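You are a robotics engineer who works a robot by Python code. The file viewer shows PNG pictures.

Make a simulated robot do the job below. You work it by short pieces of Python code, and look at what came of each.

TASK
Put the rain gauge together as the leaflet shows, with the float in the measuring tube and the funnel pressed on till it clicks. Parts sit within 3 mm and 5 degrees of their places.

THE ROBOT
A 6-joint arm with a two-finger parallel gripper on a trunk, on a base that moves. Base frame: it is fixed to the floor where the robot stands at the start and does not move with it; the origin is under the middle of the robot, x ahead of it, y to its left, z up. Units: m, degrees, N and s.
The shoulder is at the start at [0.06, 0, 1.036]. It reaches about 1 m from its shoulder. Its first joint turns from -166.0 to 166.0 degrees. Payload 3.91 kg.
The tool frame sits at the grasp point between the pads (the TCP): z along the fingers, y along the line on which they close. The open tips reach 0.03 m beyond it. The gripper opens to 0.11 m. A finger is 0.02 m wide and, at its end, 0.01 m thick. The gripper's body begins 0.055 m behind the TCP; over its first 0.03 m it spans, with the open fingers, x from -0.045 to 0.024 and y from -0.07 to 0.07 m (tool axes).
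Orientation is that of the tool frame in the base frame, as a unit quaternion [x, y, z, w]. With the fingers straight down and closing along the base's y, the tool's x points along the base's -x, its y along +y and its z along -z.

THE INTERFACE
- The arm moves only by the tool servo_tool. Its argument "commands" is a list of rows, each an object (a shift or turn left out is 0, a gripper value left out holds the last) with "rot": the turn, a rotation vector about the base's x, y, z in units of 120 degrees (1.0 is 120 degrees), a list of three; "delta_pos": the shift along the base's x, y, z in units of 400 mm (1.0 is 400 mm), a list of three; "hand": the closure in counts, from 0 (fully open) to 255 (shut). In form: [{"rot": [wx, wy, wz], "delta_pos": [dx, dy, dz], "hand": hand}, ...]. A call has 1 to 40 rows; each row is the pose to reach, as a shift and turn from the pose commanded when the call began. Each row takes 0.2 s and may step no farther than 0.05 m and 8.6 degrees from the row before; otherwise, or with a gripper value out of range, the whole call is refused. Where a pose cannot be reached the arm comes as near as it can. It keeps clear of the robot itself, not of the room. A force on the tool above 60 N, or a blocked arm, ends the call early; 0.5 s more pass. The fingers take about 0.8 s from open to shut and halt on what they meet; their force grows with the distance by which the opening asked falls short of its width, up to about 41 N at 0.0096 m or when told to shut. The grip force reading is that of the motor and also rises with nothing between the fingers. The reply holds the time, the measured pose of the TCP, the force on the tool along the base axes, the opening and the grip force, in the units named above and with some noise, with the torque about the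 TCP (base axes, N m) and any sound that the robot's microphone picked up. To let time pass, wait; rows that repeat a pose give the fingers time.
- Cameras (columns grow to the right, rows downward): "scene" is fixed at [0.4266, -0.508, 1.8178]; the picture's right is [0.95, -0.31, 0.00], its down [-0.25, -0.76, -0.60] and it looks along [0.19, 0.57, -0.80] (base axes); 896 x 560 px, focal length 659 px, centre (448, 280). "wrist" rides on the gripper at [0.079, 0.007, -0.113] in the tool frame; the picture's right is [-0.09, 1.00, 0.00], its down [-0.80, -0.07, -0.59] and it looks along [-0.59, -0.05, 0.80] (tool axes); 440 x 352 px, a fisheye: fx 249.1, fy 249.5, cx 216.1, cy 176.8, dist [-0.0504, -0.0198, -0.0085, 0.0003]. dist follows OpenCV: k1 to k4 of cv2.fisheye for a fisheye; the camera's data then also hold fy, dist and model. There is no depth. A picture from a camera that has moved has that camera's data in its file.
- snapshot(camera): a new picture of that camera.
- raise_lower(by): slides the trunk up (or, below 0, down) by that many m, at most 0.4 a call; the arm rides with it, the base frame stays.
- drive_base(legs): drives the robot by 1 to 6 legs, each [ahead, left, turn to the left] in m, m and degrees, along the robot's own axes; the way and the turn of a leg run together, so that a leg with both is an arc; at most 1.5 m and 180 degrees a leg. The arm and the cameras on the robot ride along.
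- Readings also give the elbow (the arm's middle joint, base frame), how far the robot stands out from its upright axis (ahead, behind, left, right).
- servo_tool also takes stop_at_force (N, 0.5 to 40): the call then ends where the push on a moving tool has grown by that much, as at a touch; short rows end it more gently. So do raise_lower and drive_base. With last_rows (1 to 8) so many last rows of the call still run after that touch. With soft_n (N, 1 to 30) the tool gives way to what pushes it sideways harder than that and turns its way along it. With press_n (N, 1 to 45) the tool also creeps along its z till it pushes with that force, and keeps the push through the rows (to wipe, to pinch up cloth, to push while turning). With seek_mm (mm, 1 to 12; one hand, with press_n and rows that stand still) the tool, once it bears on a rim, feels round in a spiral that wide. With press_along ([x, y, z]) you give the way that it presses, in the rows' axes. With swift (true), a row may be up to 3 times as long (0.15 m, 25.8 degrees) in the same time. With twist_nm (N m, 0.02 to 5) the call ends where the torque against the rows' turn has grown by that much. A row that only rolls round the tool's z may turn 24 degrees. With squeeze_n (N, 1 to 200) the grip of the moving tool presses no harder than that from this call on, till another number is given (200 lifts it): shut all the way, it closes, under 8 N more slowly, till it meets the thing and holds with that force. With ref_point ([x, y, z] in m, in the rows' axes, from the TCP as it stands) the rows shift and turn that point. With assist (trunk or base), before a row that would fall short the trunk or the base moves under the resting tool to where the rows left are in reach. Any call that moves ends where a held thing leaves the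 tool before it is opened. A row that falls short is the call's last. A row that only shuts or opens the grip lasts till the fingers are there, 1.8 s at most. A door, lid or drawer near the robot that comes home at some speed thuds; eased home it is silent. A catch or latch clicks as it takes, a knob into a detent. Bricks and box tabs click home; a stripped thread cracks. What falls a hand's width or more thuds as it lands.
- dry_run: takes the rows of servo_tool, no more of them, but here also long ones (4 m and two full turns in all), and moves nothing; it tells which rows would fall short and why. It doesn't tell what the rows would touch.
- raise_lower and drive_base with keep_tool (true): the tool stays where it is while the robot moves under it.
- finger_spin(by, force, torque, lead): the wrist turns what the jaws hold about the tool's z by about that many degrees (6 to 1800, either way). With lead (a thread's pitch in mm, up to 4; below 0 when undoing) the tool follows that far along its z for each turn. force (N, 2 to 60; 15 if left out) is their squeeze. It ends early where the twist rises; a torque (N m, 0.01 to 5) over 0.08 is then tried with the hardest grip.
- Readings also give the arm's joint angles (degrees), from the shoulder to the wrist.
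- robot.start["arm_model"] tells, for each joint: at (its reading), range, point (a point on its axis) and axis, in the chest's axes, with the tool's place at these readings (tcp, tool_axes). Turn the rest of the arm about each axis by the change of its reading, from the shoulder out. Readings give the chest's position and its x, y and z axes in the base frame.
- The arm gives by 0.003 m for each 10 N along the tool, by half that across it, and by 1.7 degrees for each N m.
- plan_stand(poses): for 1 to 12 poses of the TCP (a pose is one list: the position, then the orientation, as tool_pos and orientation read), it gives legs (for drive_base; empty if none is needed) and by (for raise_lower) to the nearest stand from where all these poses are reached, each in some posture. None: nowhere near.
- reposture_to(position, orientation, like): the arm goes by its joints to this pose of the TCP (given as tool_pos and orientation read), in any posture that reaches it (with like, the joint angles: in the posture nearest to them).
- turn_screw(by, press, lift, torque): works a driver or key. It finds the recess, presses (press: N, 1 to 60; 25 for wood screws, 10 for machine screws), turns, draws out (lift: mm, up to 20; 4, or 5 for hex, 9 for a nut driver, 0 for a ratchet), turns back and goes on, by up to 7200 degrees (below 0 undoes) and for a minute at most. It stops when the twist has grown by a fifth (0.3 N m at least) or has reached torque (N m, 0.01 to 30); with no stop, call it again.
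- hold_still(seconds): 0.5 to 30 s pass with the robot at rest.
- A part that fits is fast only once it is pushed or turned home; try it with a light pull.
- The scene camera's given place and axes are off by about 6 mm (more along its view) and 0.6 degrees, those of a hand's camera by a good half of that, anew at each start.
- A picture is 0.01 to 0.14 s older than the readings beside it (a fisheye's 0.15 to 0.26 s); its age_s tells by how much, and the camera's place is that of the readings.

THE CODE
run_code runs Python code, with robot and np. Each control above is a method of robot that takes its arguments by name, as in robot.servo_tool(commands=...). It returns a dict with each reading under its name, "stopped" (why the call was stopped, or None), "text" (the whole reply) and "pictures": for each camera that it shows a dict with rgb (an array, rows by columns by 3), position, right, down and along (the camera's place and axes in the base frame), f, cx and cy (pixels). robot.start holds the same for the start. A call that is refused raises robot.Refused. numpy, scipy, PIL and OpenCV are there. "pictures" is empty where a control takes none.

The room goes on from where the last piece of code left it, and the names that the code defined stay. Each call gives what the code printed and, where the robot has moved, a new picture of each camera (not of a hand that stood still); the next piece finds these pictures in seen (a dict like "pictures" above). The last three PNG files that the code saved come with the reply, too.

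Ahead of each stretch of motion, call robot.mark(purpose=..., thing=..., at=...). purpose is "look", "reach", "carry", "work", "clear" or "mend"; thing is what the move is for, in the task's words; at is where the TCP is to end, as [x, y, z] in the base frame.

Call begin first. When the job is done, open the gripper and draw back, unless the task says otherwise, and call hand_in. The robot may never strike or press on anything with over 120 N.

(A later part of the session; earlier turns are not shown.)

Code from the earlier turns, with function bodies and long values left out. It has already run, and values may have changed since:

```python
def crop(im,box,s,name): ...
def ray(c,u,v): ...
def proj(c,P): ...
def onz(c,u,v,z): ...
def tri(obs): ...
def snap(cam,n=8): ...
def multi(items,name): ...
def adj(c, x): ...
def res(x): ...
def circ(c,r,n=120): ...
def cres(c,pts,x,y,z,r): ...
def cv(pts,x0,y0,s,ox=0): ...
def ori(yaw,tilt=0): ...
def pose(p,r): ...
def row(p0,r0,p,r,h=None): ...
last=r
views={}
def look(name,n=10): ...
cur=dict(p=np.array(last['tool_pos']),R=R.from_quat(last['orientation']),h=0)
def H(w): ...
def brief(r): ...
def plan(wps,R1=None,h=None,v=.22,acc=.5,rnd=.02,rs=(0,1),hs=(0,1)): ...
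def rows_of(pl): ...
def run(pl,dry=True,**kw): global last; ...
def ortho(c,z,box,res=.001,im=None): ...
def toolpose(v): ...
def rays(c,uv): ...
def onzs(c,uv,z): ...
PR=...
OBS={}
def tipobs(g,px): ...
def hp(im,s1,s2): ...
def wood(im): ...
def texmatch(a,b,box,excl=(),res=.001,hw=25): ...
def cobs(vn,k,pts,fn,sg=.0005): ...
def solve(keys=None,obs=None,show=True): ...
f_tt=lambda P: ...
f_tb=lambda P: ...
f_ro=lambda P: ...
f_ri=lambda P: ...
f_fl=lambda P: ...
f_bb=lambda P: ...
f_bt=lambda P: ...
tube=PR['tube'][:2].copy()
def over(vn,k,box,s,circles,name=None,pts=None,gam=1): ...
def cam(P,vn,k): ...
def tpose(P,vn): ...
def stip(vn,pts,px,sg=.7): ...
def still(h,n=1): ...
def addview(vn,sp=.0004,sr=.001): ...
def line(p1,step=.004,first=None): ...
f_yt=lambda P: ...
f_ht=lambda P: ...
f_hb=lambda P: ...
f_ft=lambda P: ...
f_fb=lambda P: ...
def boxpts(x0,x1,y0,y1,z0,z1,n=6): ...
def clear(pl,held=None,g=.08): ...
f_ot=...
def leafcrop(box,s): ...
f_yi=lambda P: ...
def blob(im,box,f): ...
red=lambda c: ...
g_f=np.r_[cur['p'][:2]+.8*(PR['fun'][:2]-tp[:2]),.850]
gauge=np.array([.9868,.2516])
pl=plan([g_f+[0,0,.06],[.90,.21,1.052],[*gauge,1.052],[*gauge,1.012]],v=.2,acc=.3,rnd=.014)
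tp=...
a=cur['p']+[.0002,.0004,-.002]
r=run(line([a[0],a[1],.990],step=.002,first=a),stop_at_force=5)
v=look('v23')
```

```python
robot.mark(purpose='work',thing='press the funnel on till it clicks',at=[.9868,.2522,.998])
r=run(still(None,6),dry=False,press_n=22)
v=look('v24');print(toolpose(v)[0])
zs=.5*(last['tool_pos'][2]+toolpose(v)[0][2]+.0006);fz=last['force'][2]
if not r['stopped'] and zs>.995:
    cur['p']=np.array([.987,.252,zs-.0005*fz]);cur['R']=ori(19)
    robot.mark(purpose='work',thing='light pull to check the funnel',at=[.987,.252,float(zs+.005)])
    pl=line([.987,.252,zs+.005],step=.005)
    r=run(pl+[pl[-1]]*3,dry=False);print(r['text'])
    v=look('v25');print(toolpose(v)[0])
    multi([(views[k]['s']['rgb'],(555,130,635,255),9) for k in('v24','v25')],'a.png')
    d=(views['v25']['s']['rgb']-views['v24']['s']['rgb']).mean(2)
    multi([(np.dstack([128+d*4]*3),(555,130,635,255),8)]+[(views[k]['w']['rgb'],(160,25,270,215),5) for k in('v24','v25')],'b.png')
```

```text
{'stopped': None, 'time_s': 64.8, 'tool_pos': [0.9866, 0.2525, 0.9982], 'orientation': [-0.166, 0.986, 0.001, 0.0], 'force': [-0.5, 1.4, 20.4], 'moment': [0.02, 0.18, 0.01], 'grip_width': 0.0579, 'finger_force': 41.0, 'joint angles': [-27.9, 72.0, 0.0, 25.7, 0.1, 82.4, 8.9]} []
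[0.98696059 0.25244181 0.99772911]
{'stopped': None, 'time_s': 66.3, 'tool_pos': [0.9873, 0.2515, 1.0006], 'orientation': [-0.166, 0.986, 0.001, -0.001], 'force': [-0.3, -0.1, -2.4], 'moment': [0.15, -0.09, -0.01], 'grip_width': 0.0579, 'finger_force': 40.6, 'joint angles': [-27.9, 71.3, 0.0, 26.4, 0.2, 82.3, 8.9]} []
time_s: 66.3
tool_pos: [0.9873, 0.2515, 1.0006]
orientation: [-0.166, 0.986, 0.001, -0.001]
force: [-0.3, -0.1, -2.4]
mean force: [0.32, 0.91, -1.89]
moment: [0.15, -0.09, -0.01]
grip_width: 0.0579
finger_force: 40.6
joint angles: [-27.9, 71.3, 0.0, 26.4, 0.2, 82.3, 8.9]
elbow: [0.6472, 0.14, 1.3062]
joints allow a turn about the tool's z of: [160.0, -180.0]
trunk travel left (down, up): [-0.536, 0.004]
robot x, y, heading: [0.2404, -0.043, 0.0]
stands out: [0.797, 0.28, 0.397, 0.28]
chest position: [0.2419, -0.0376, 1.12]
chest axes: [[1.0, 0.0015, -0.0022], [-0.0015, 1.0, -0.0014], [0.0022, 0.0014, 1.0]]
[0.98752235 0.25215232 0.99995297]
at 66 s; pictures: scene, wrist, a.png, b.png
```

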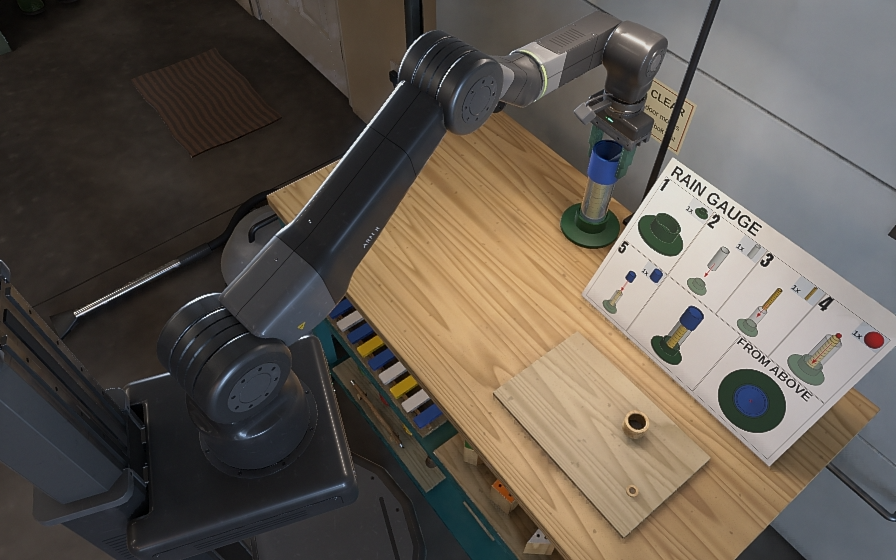

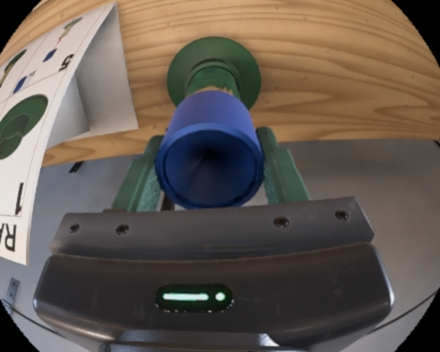

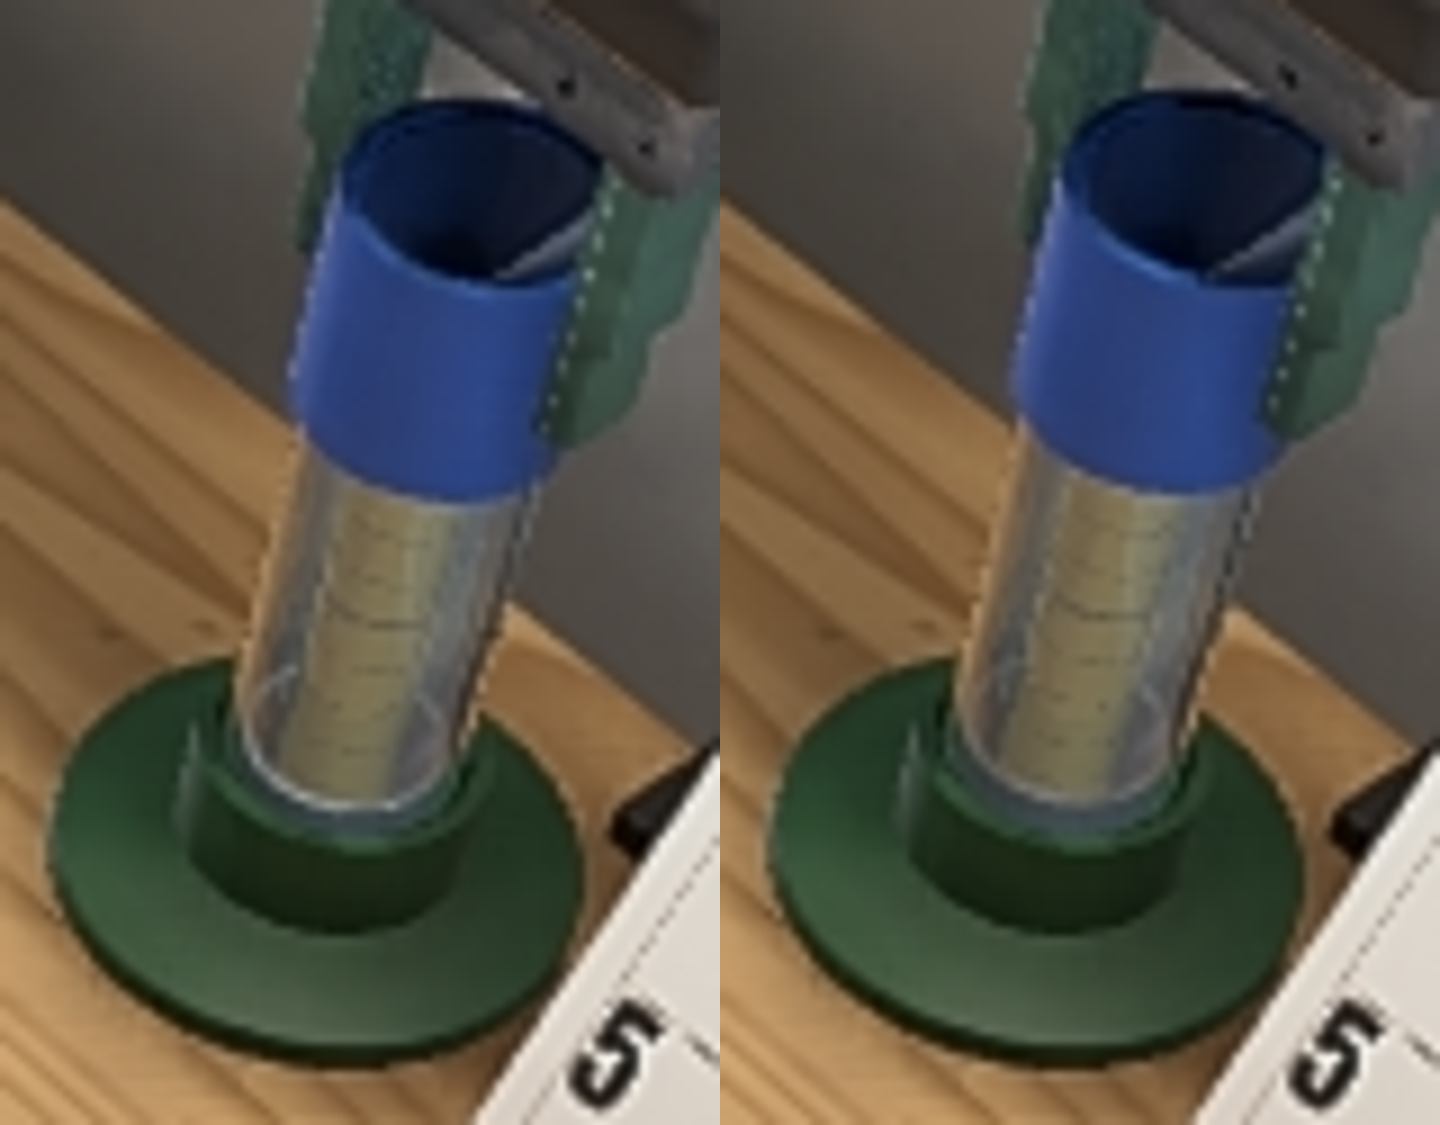

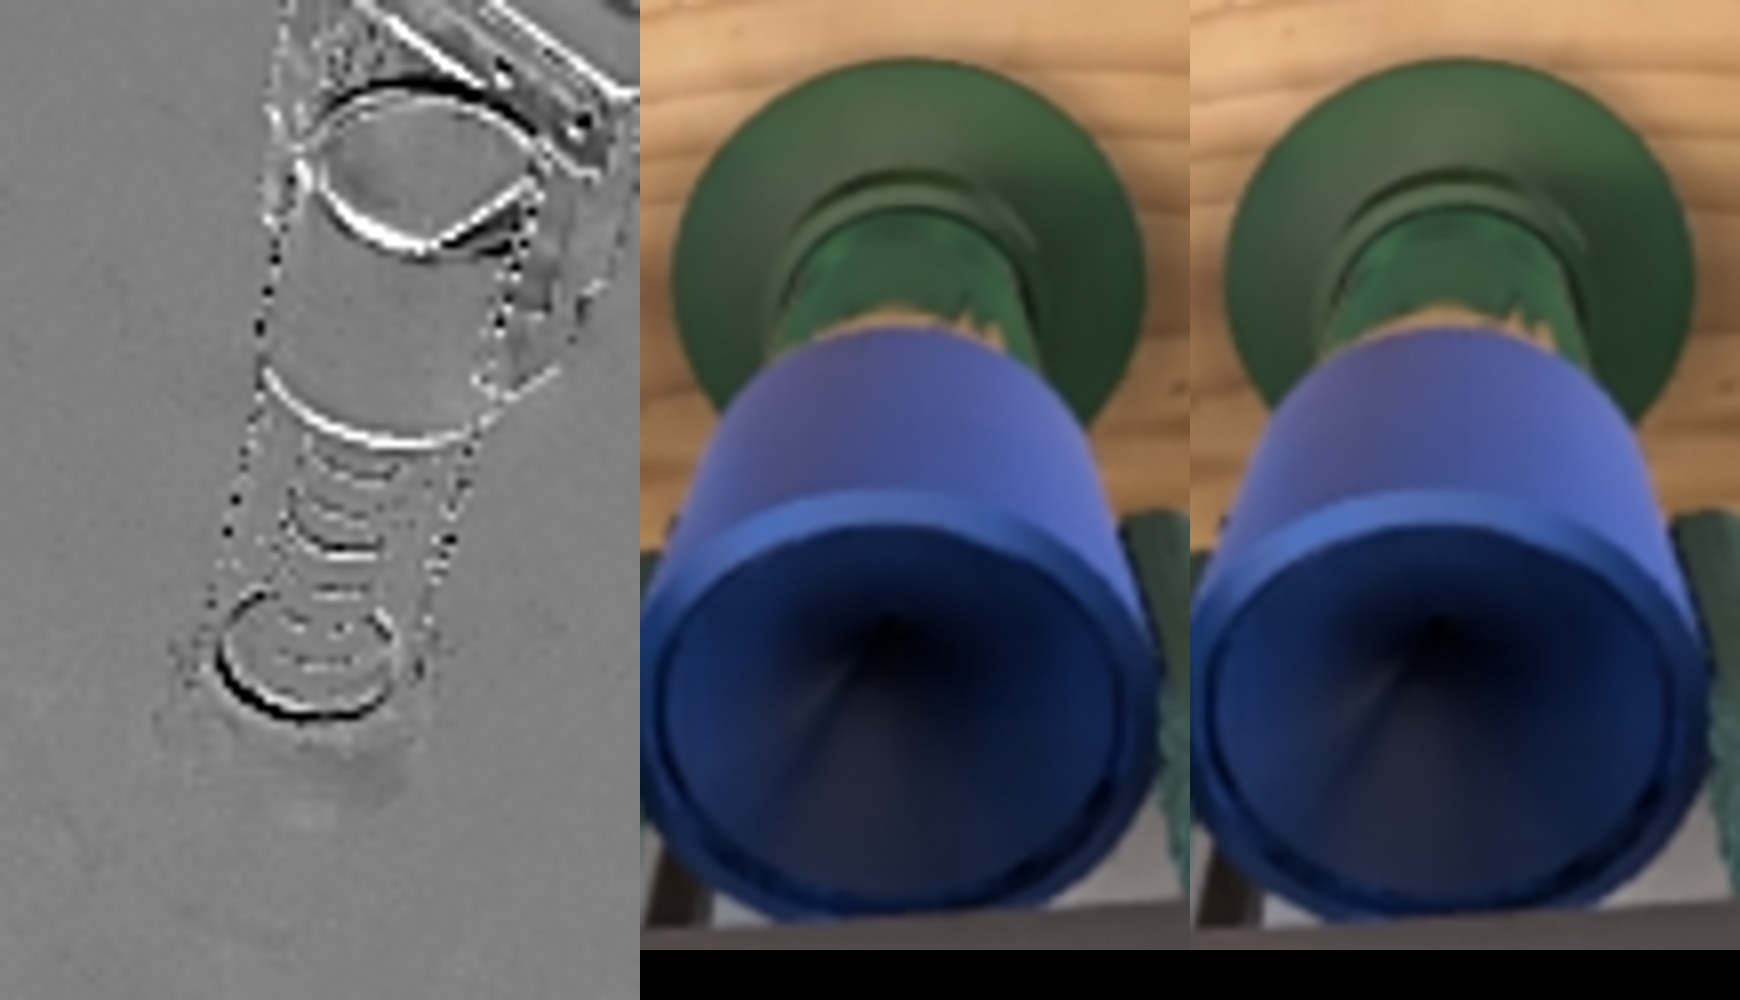

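```python
cur['p']=np.array([.987,.252,1.0012])
robot.mark(purpose='work',thing='seat the rain gauge back in its base',at=[.987,.252,.998])
pl=line([.987,.2522,.9945],step=.0035)
r=run(pl+[pl[-1]],dry=False)
v=look('v26');print(toolpose(v)[0])
if r['force'][2]>2 and r['tool_pos'][2]<.9997:
    robot.mark(purpose='clear',thing='funnel',at=[.86,.21,1.10])
    p=np.array([.987,.2522,.9975])
    r=run([(p,cur['R'],None),(p,cur['R'],H(.082))],dry=False)
    if r['grip_width']>.075:
        pl=plan([[.987,.2522,1.085],[.86,.21,1.10]],v=.18,acc=.35,rnd=.014)
        if clear(pl,g=.082)>.02: run(pl)
    v=look('v27')
    multi([(views[k]['s']['rgb'],(555,130,635,255),9) for k in('v24','v27')],'a.png')
    d=(views['v27']['s']['rgb']-views['v0']['s']['rgb']).mean(2);d2=(views['v27']['s']['rgb']-views['v20']['s']['rgb']).mean(2);d3=(views['v27']['s']['rgb']-views['v24']['s']['rgb']).mean(2)
    multi([(np.dstack([128+d*2]*3),(250,60,896,560),1.4),(np.dstack([128+d2*4]*3),(555,130,635,255),5.6),(np.dstack([128+d3*4]*3),(555,130,635,255),5.6)],'b.png')
    crop(v['w']['rgb'],(160,80,300,215),7,'c.png')
```

```text
{'stopped': None, 'time_s': 67.0, 'tool_pos': [0.9875, 0.2527, 0.9987], 'orientation': [-0.166, 0.986, 0.0, -0.001], 'force': [-0.2, 0.9, 5.1], 'moment': [0.04, -0.02, 0.0], 'grip_width': 0.0579, 'finger_force': 41.3, 'joint angles': [-27.9, 71.6, 0.0, 26.3, 0.1, 82.1, 8.9]} []
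[0.9872     0.25191301 0.99786598]
{'stopped': None, 'time_s': 67.9, 'tool_pos': [0.9865, 0.2515, 0.9982], 'orientation': [-0.166, 0.986, 0.0, -0.002], 'force': [-0.4, 0.1, 0.8], 'moment': [-0.04, 0.01, -0.01], 'grip_width': 0.0822, 'finger_force': 0.1, 'joint angles': [-27.9, 71.5, 0.0, 26.5, 0.1, 82.1, 8.9]} []
leaflet clearance 0.045 row 0 of 9
{'stopped': None, 'time_s': 70.0, 'tool_pos': [0.8591, 0.2101, 1.1015], 'orientation': [-0.165, 0.986, 0.0, 0.0], 'force': [-0.5, 0.6, -0.1], 'moment': [0.02, -0.02, -0.03], 'grip_width': 0.0822, 'finger_force': 0.1, 'joint angles': [-30.0, 46.1, 0.0, 59.8, 0.0, 74.0, 11.0]} []
at 70 s; pictures: scene, wrist, a.png, b.png, c.png
```

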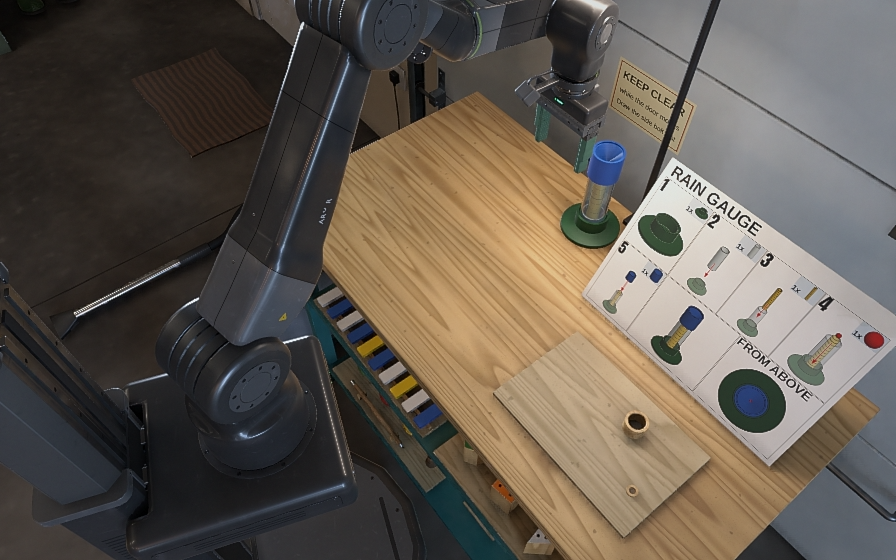

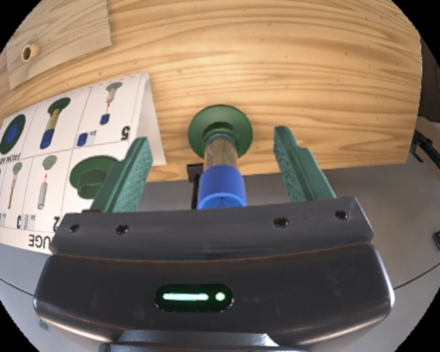

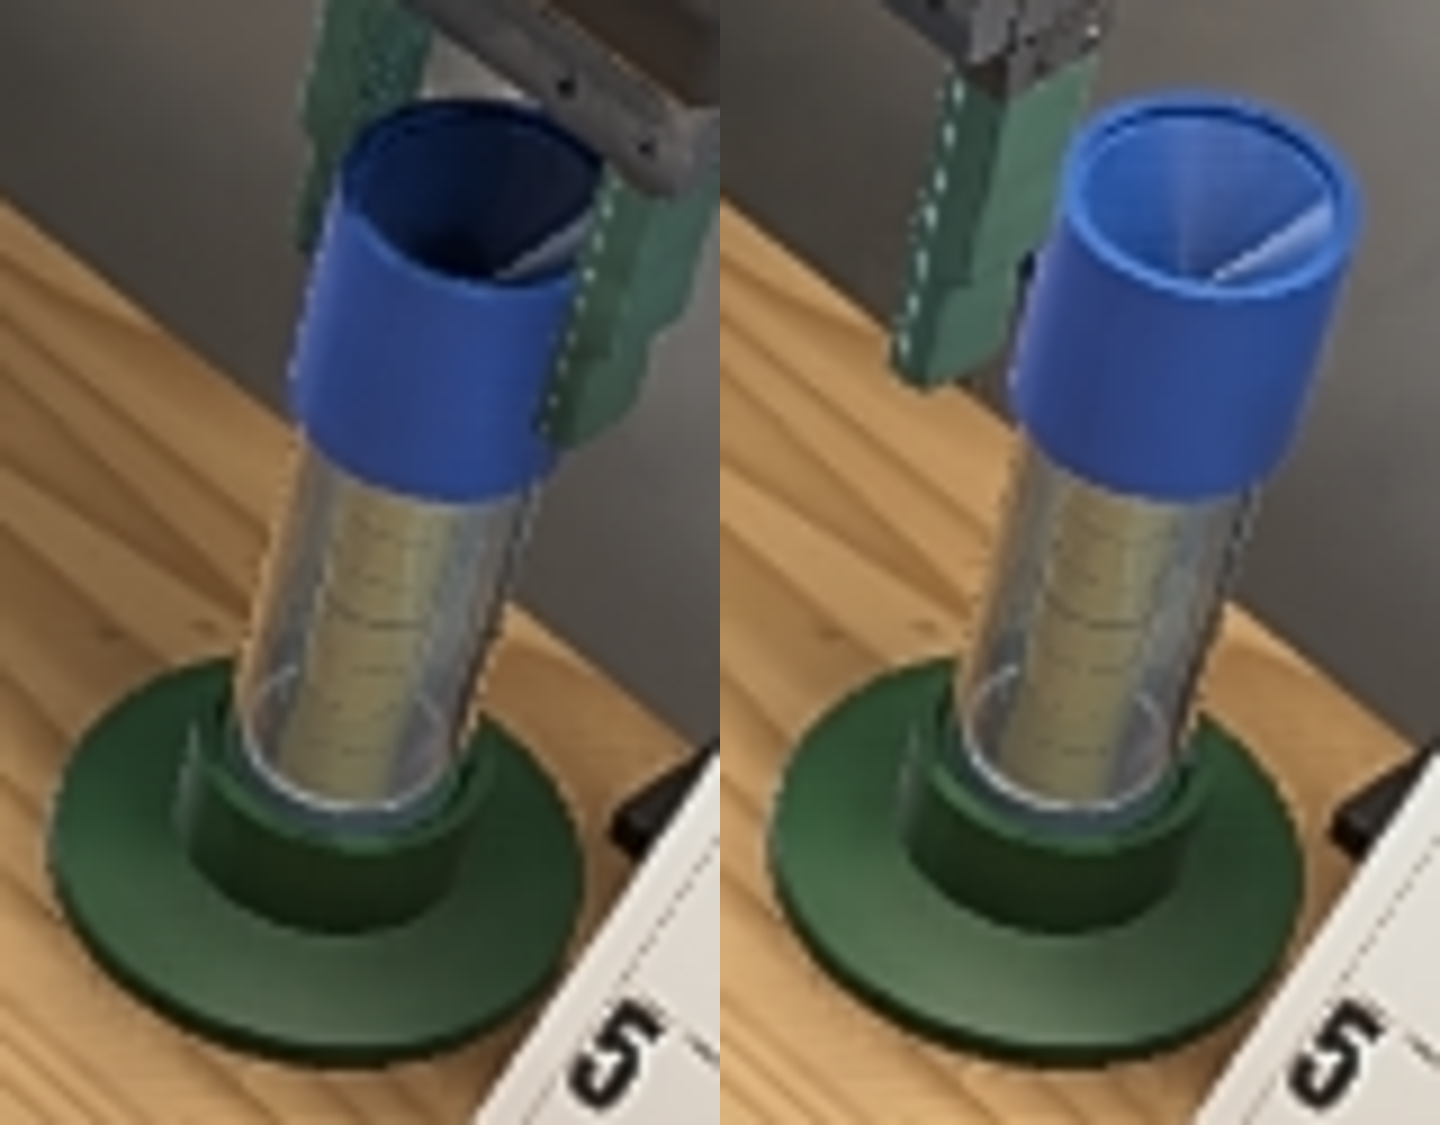

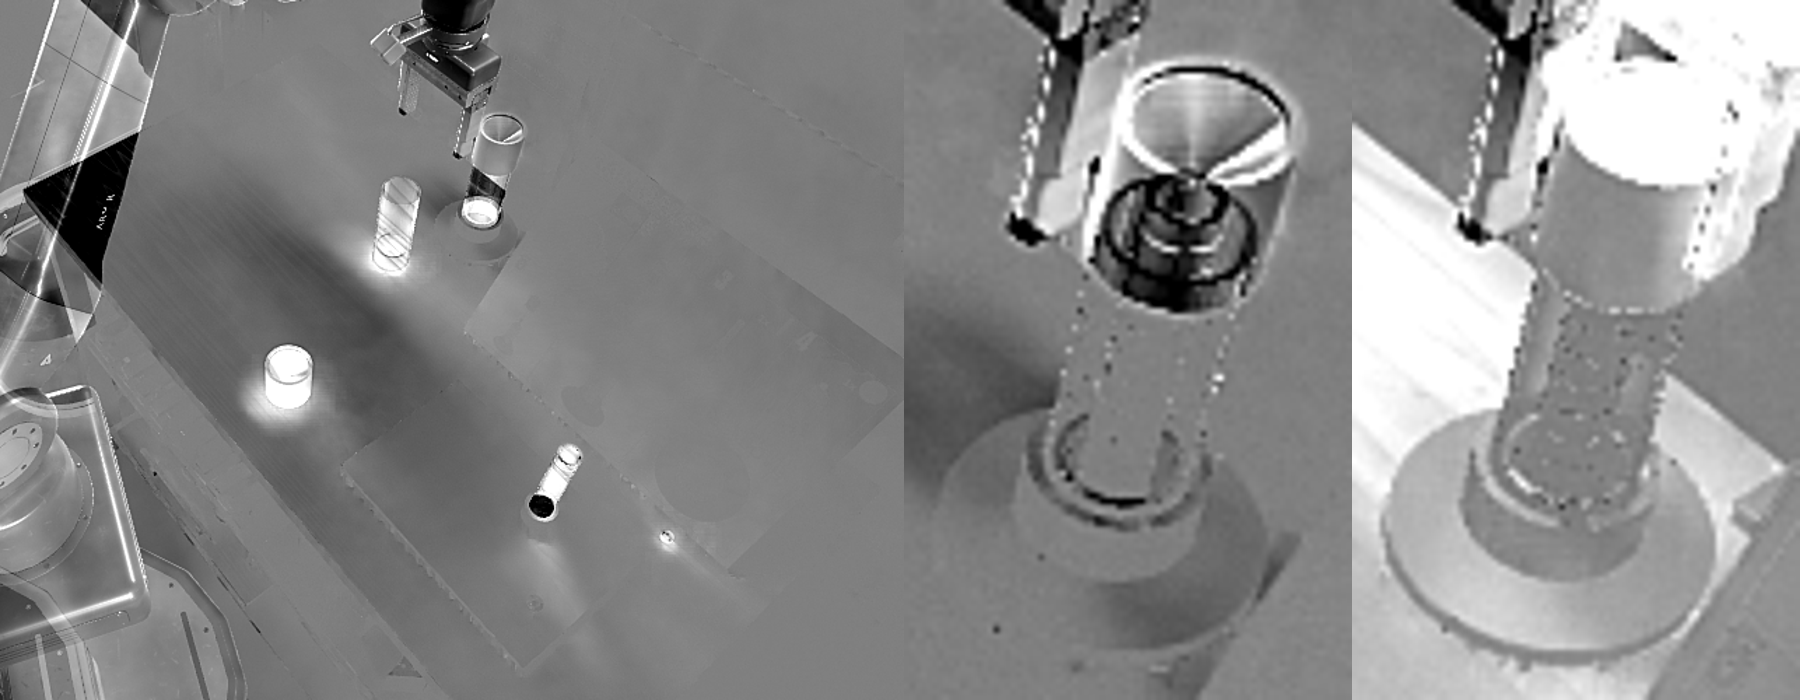

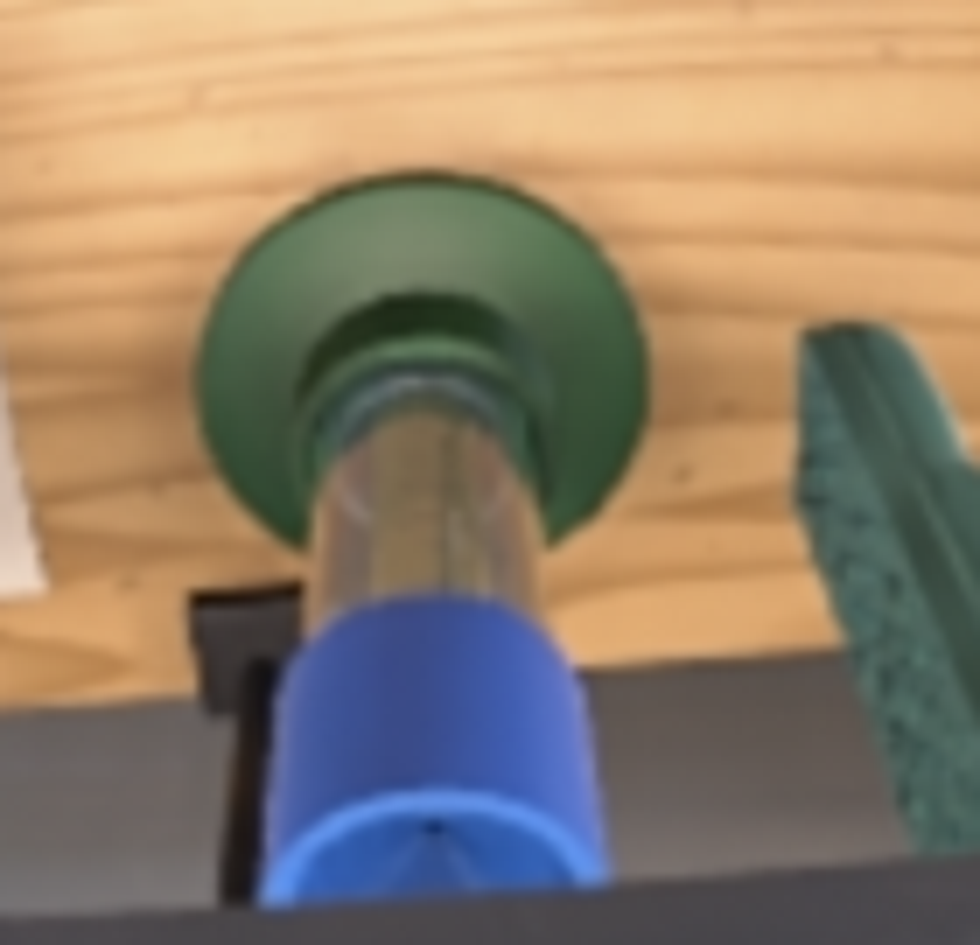

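Request:
hand_in()

```text
Handed in.
```

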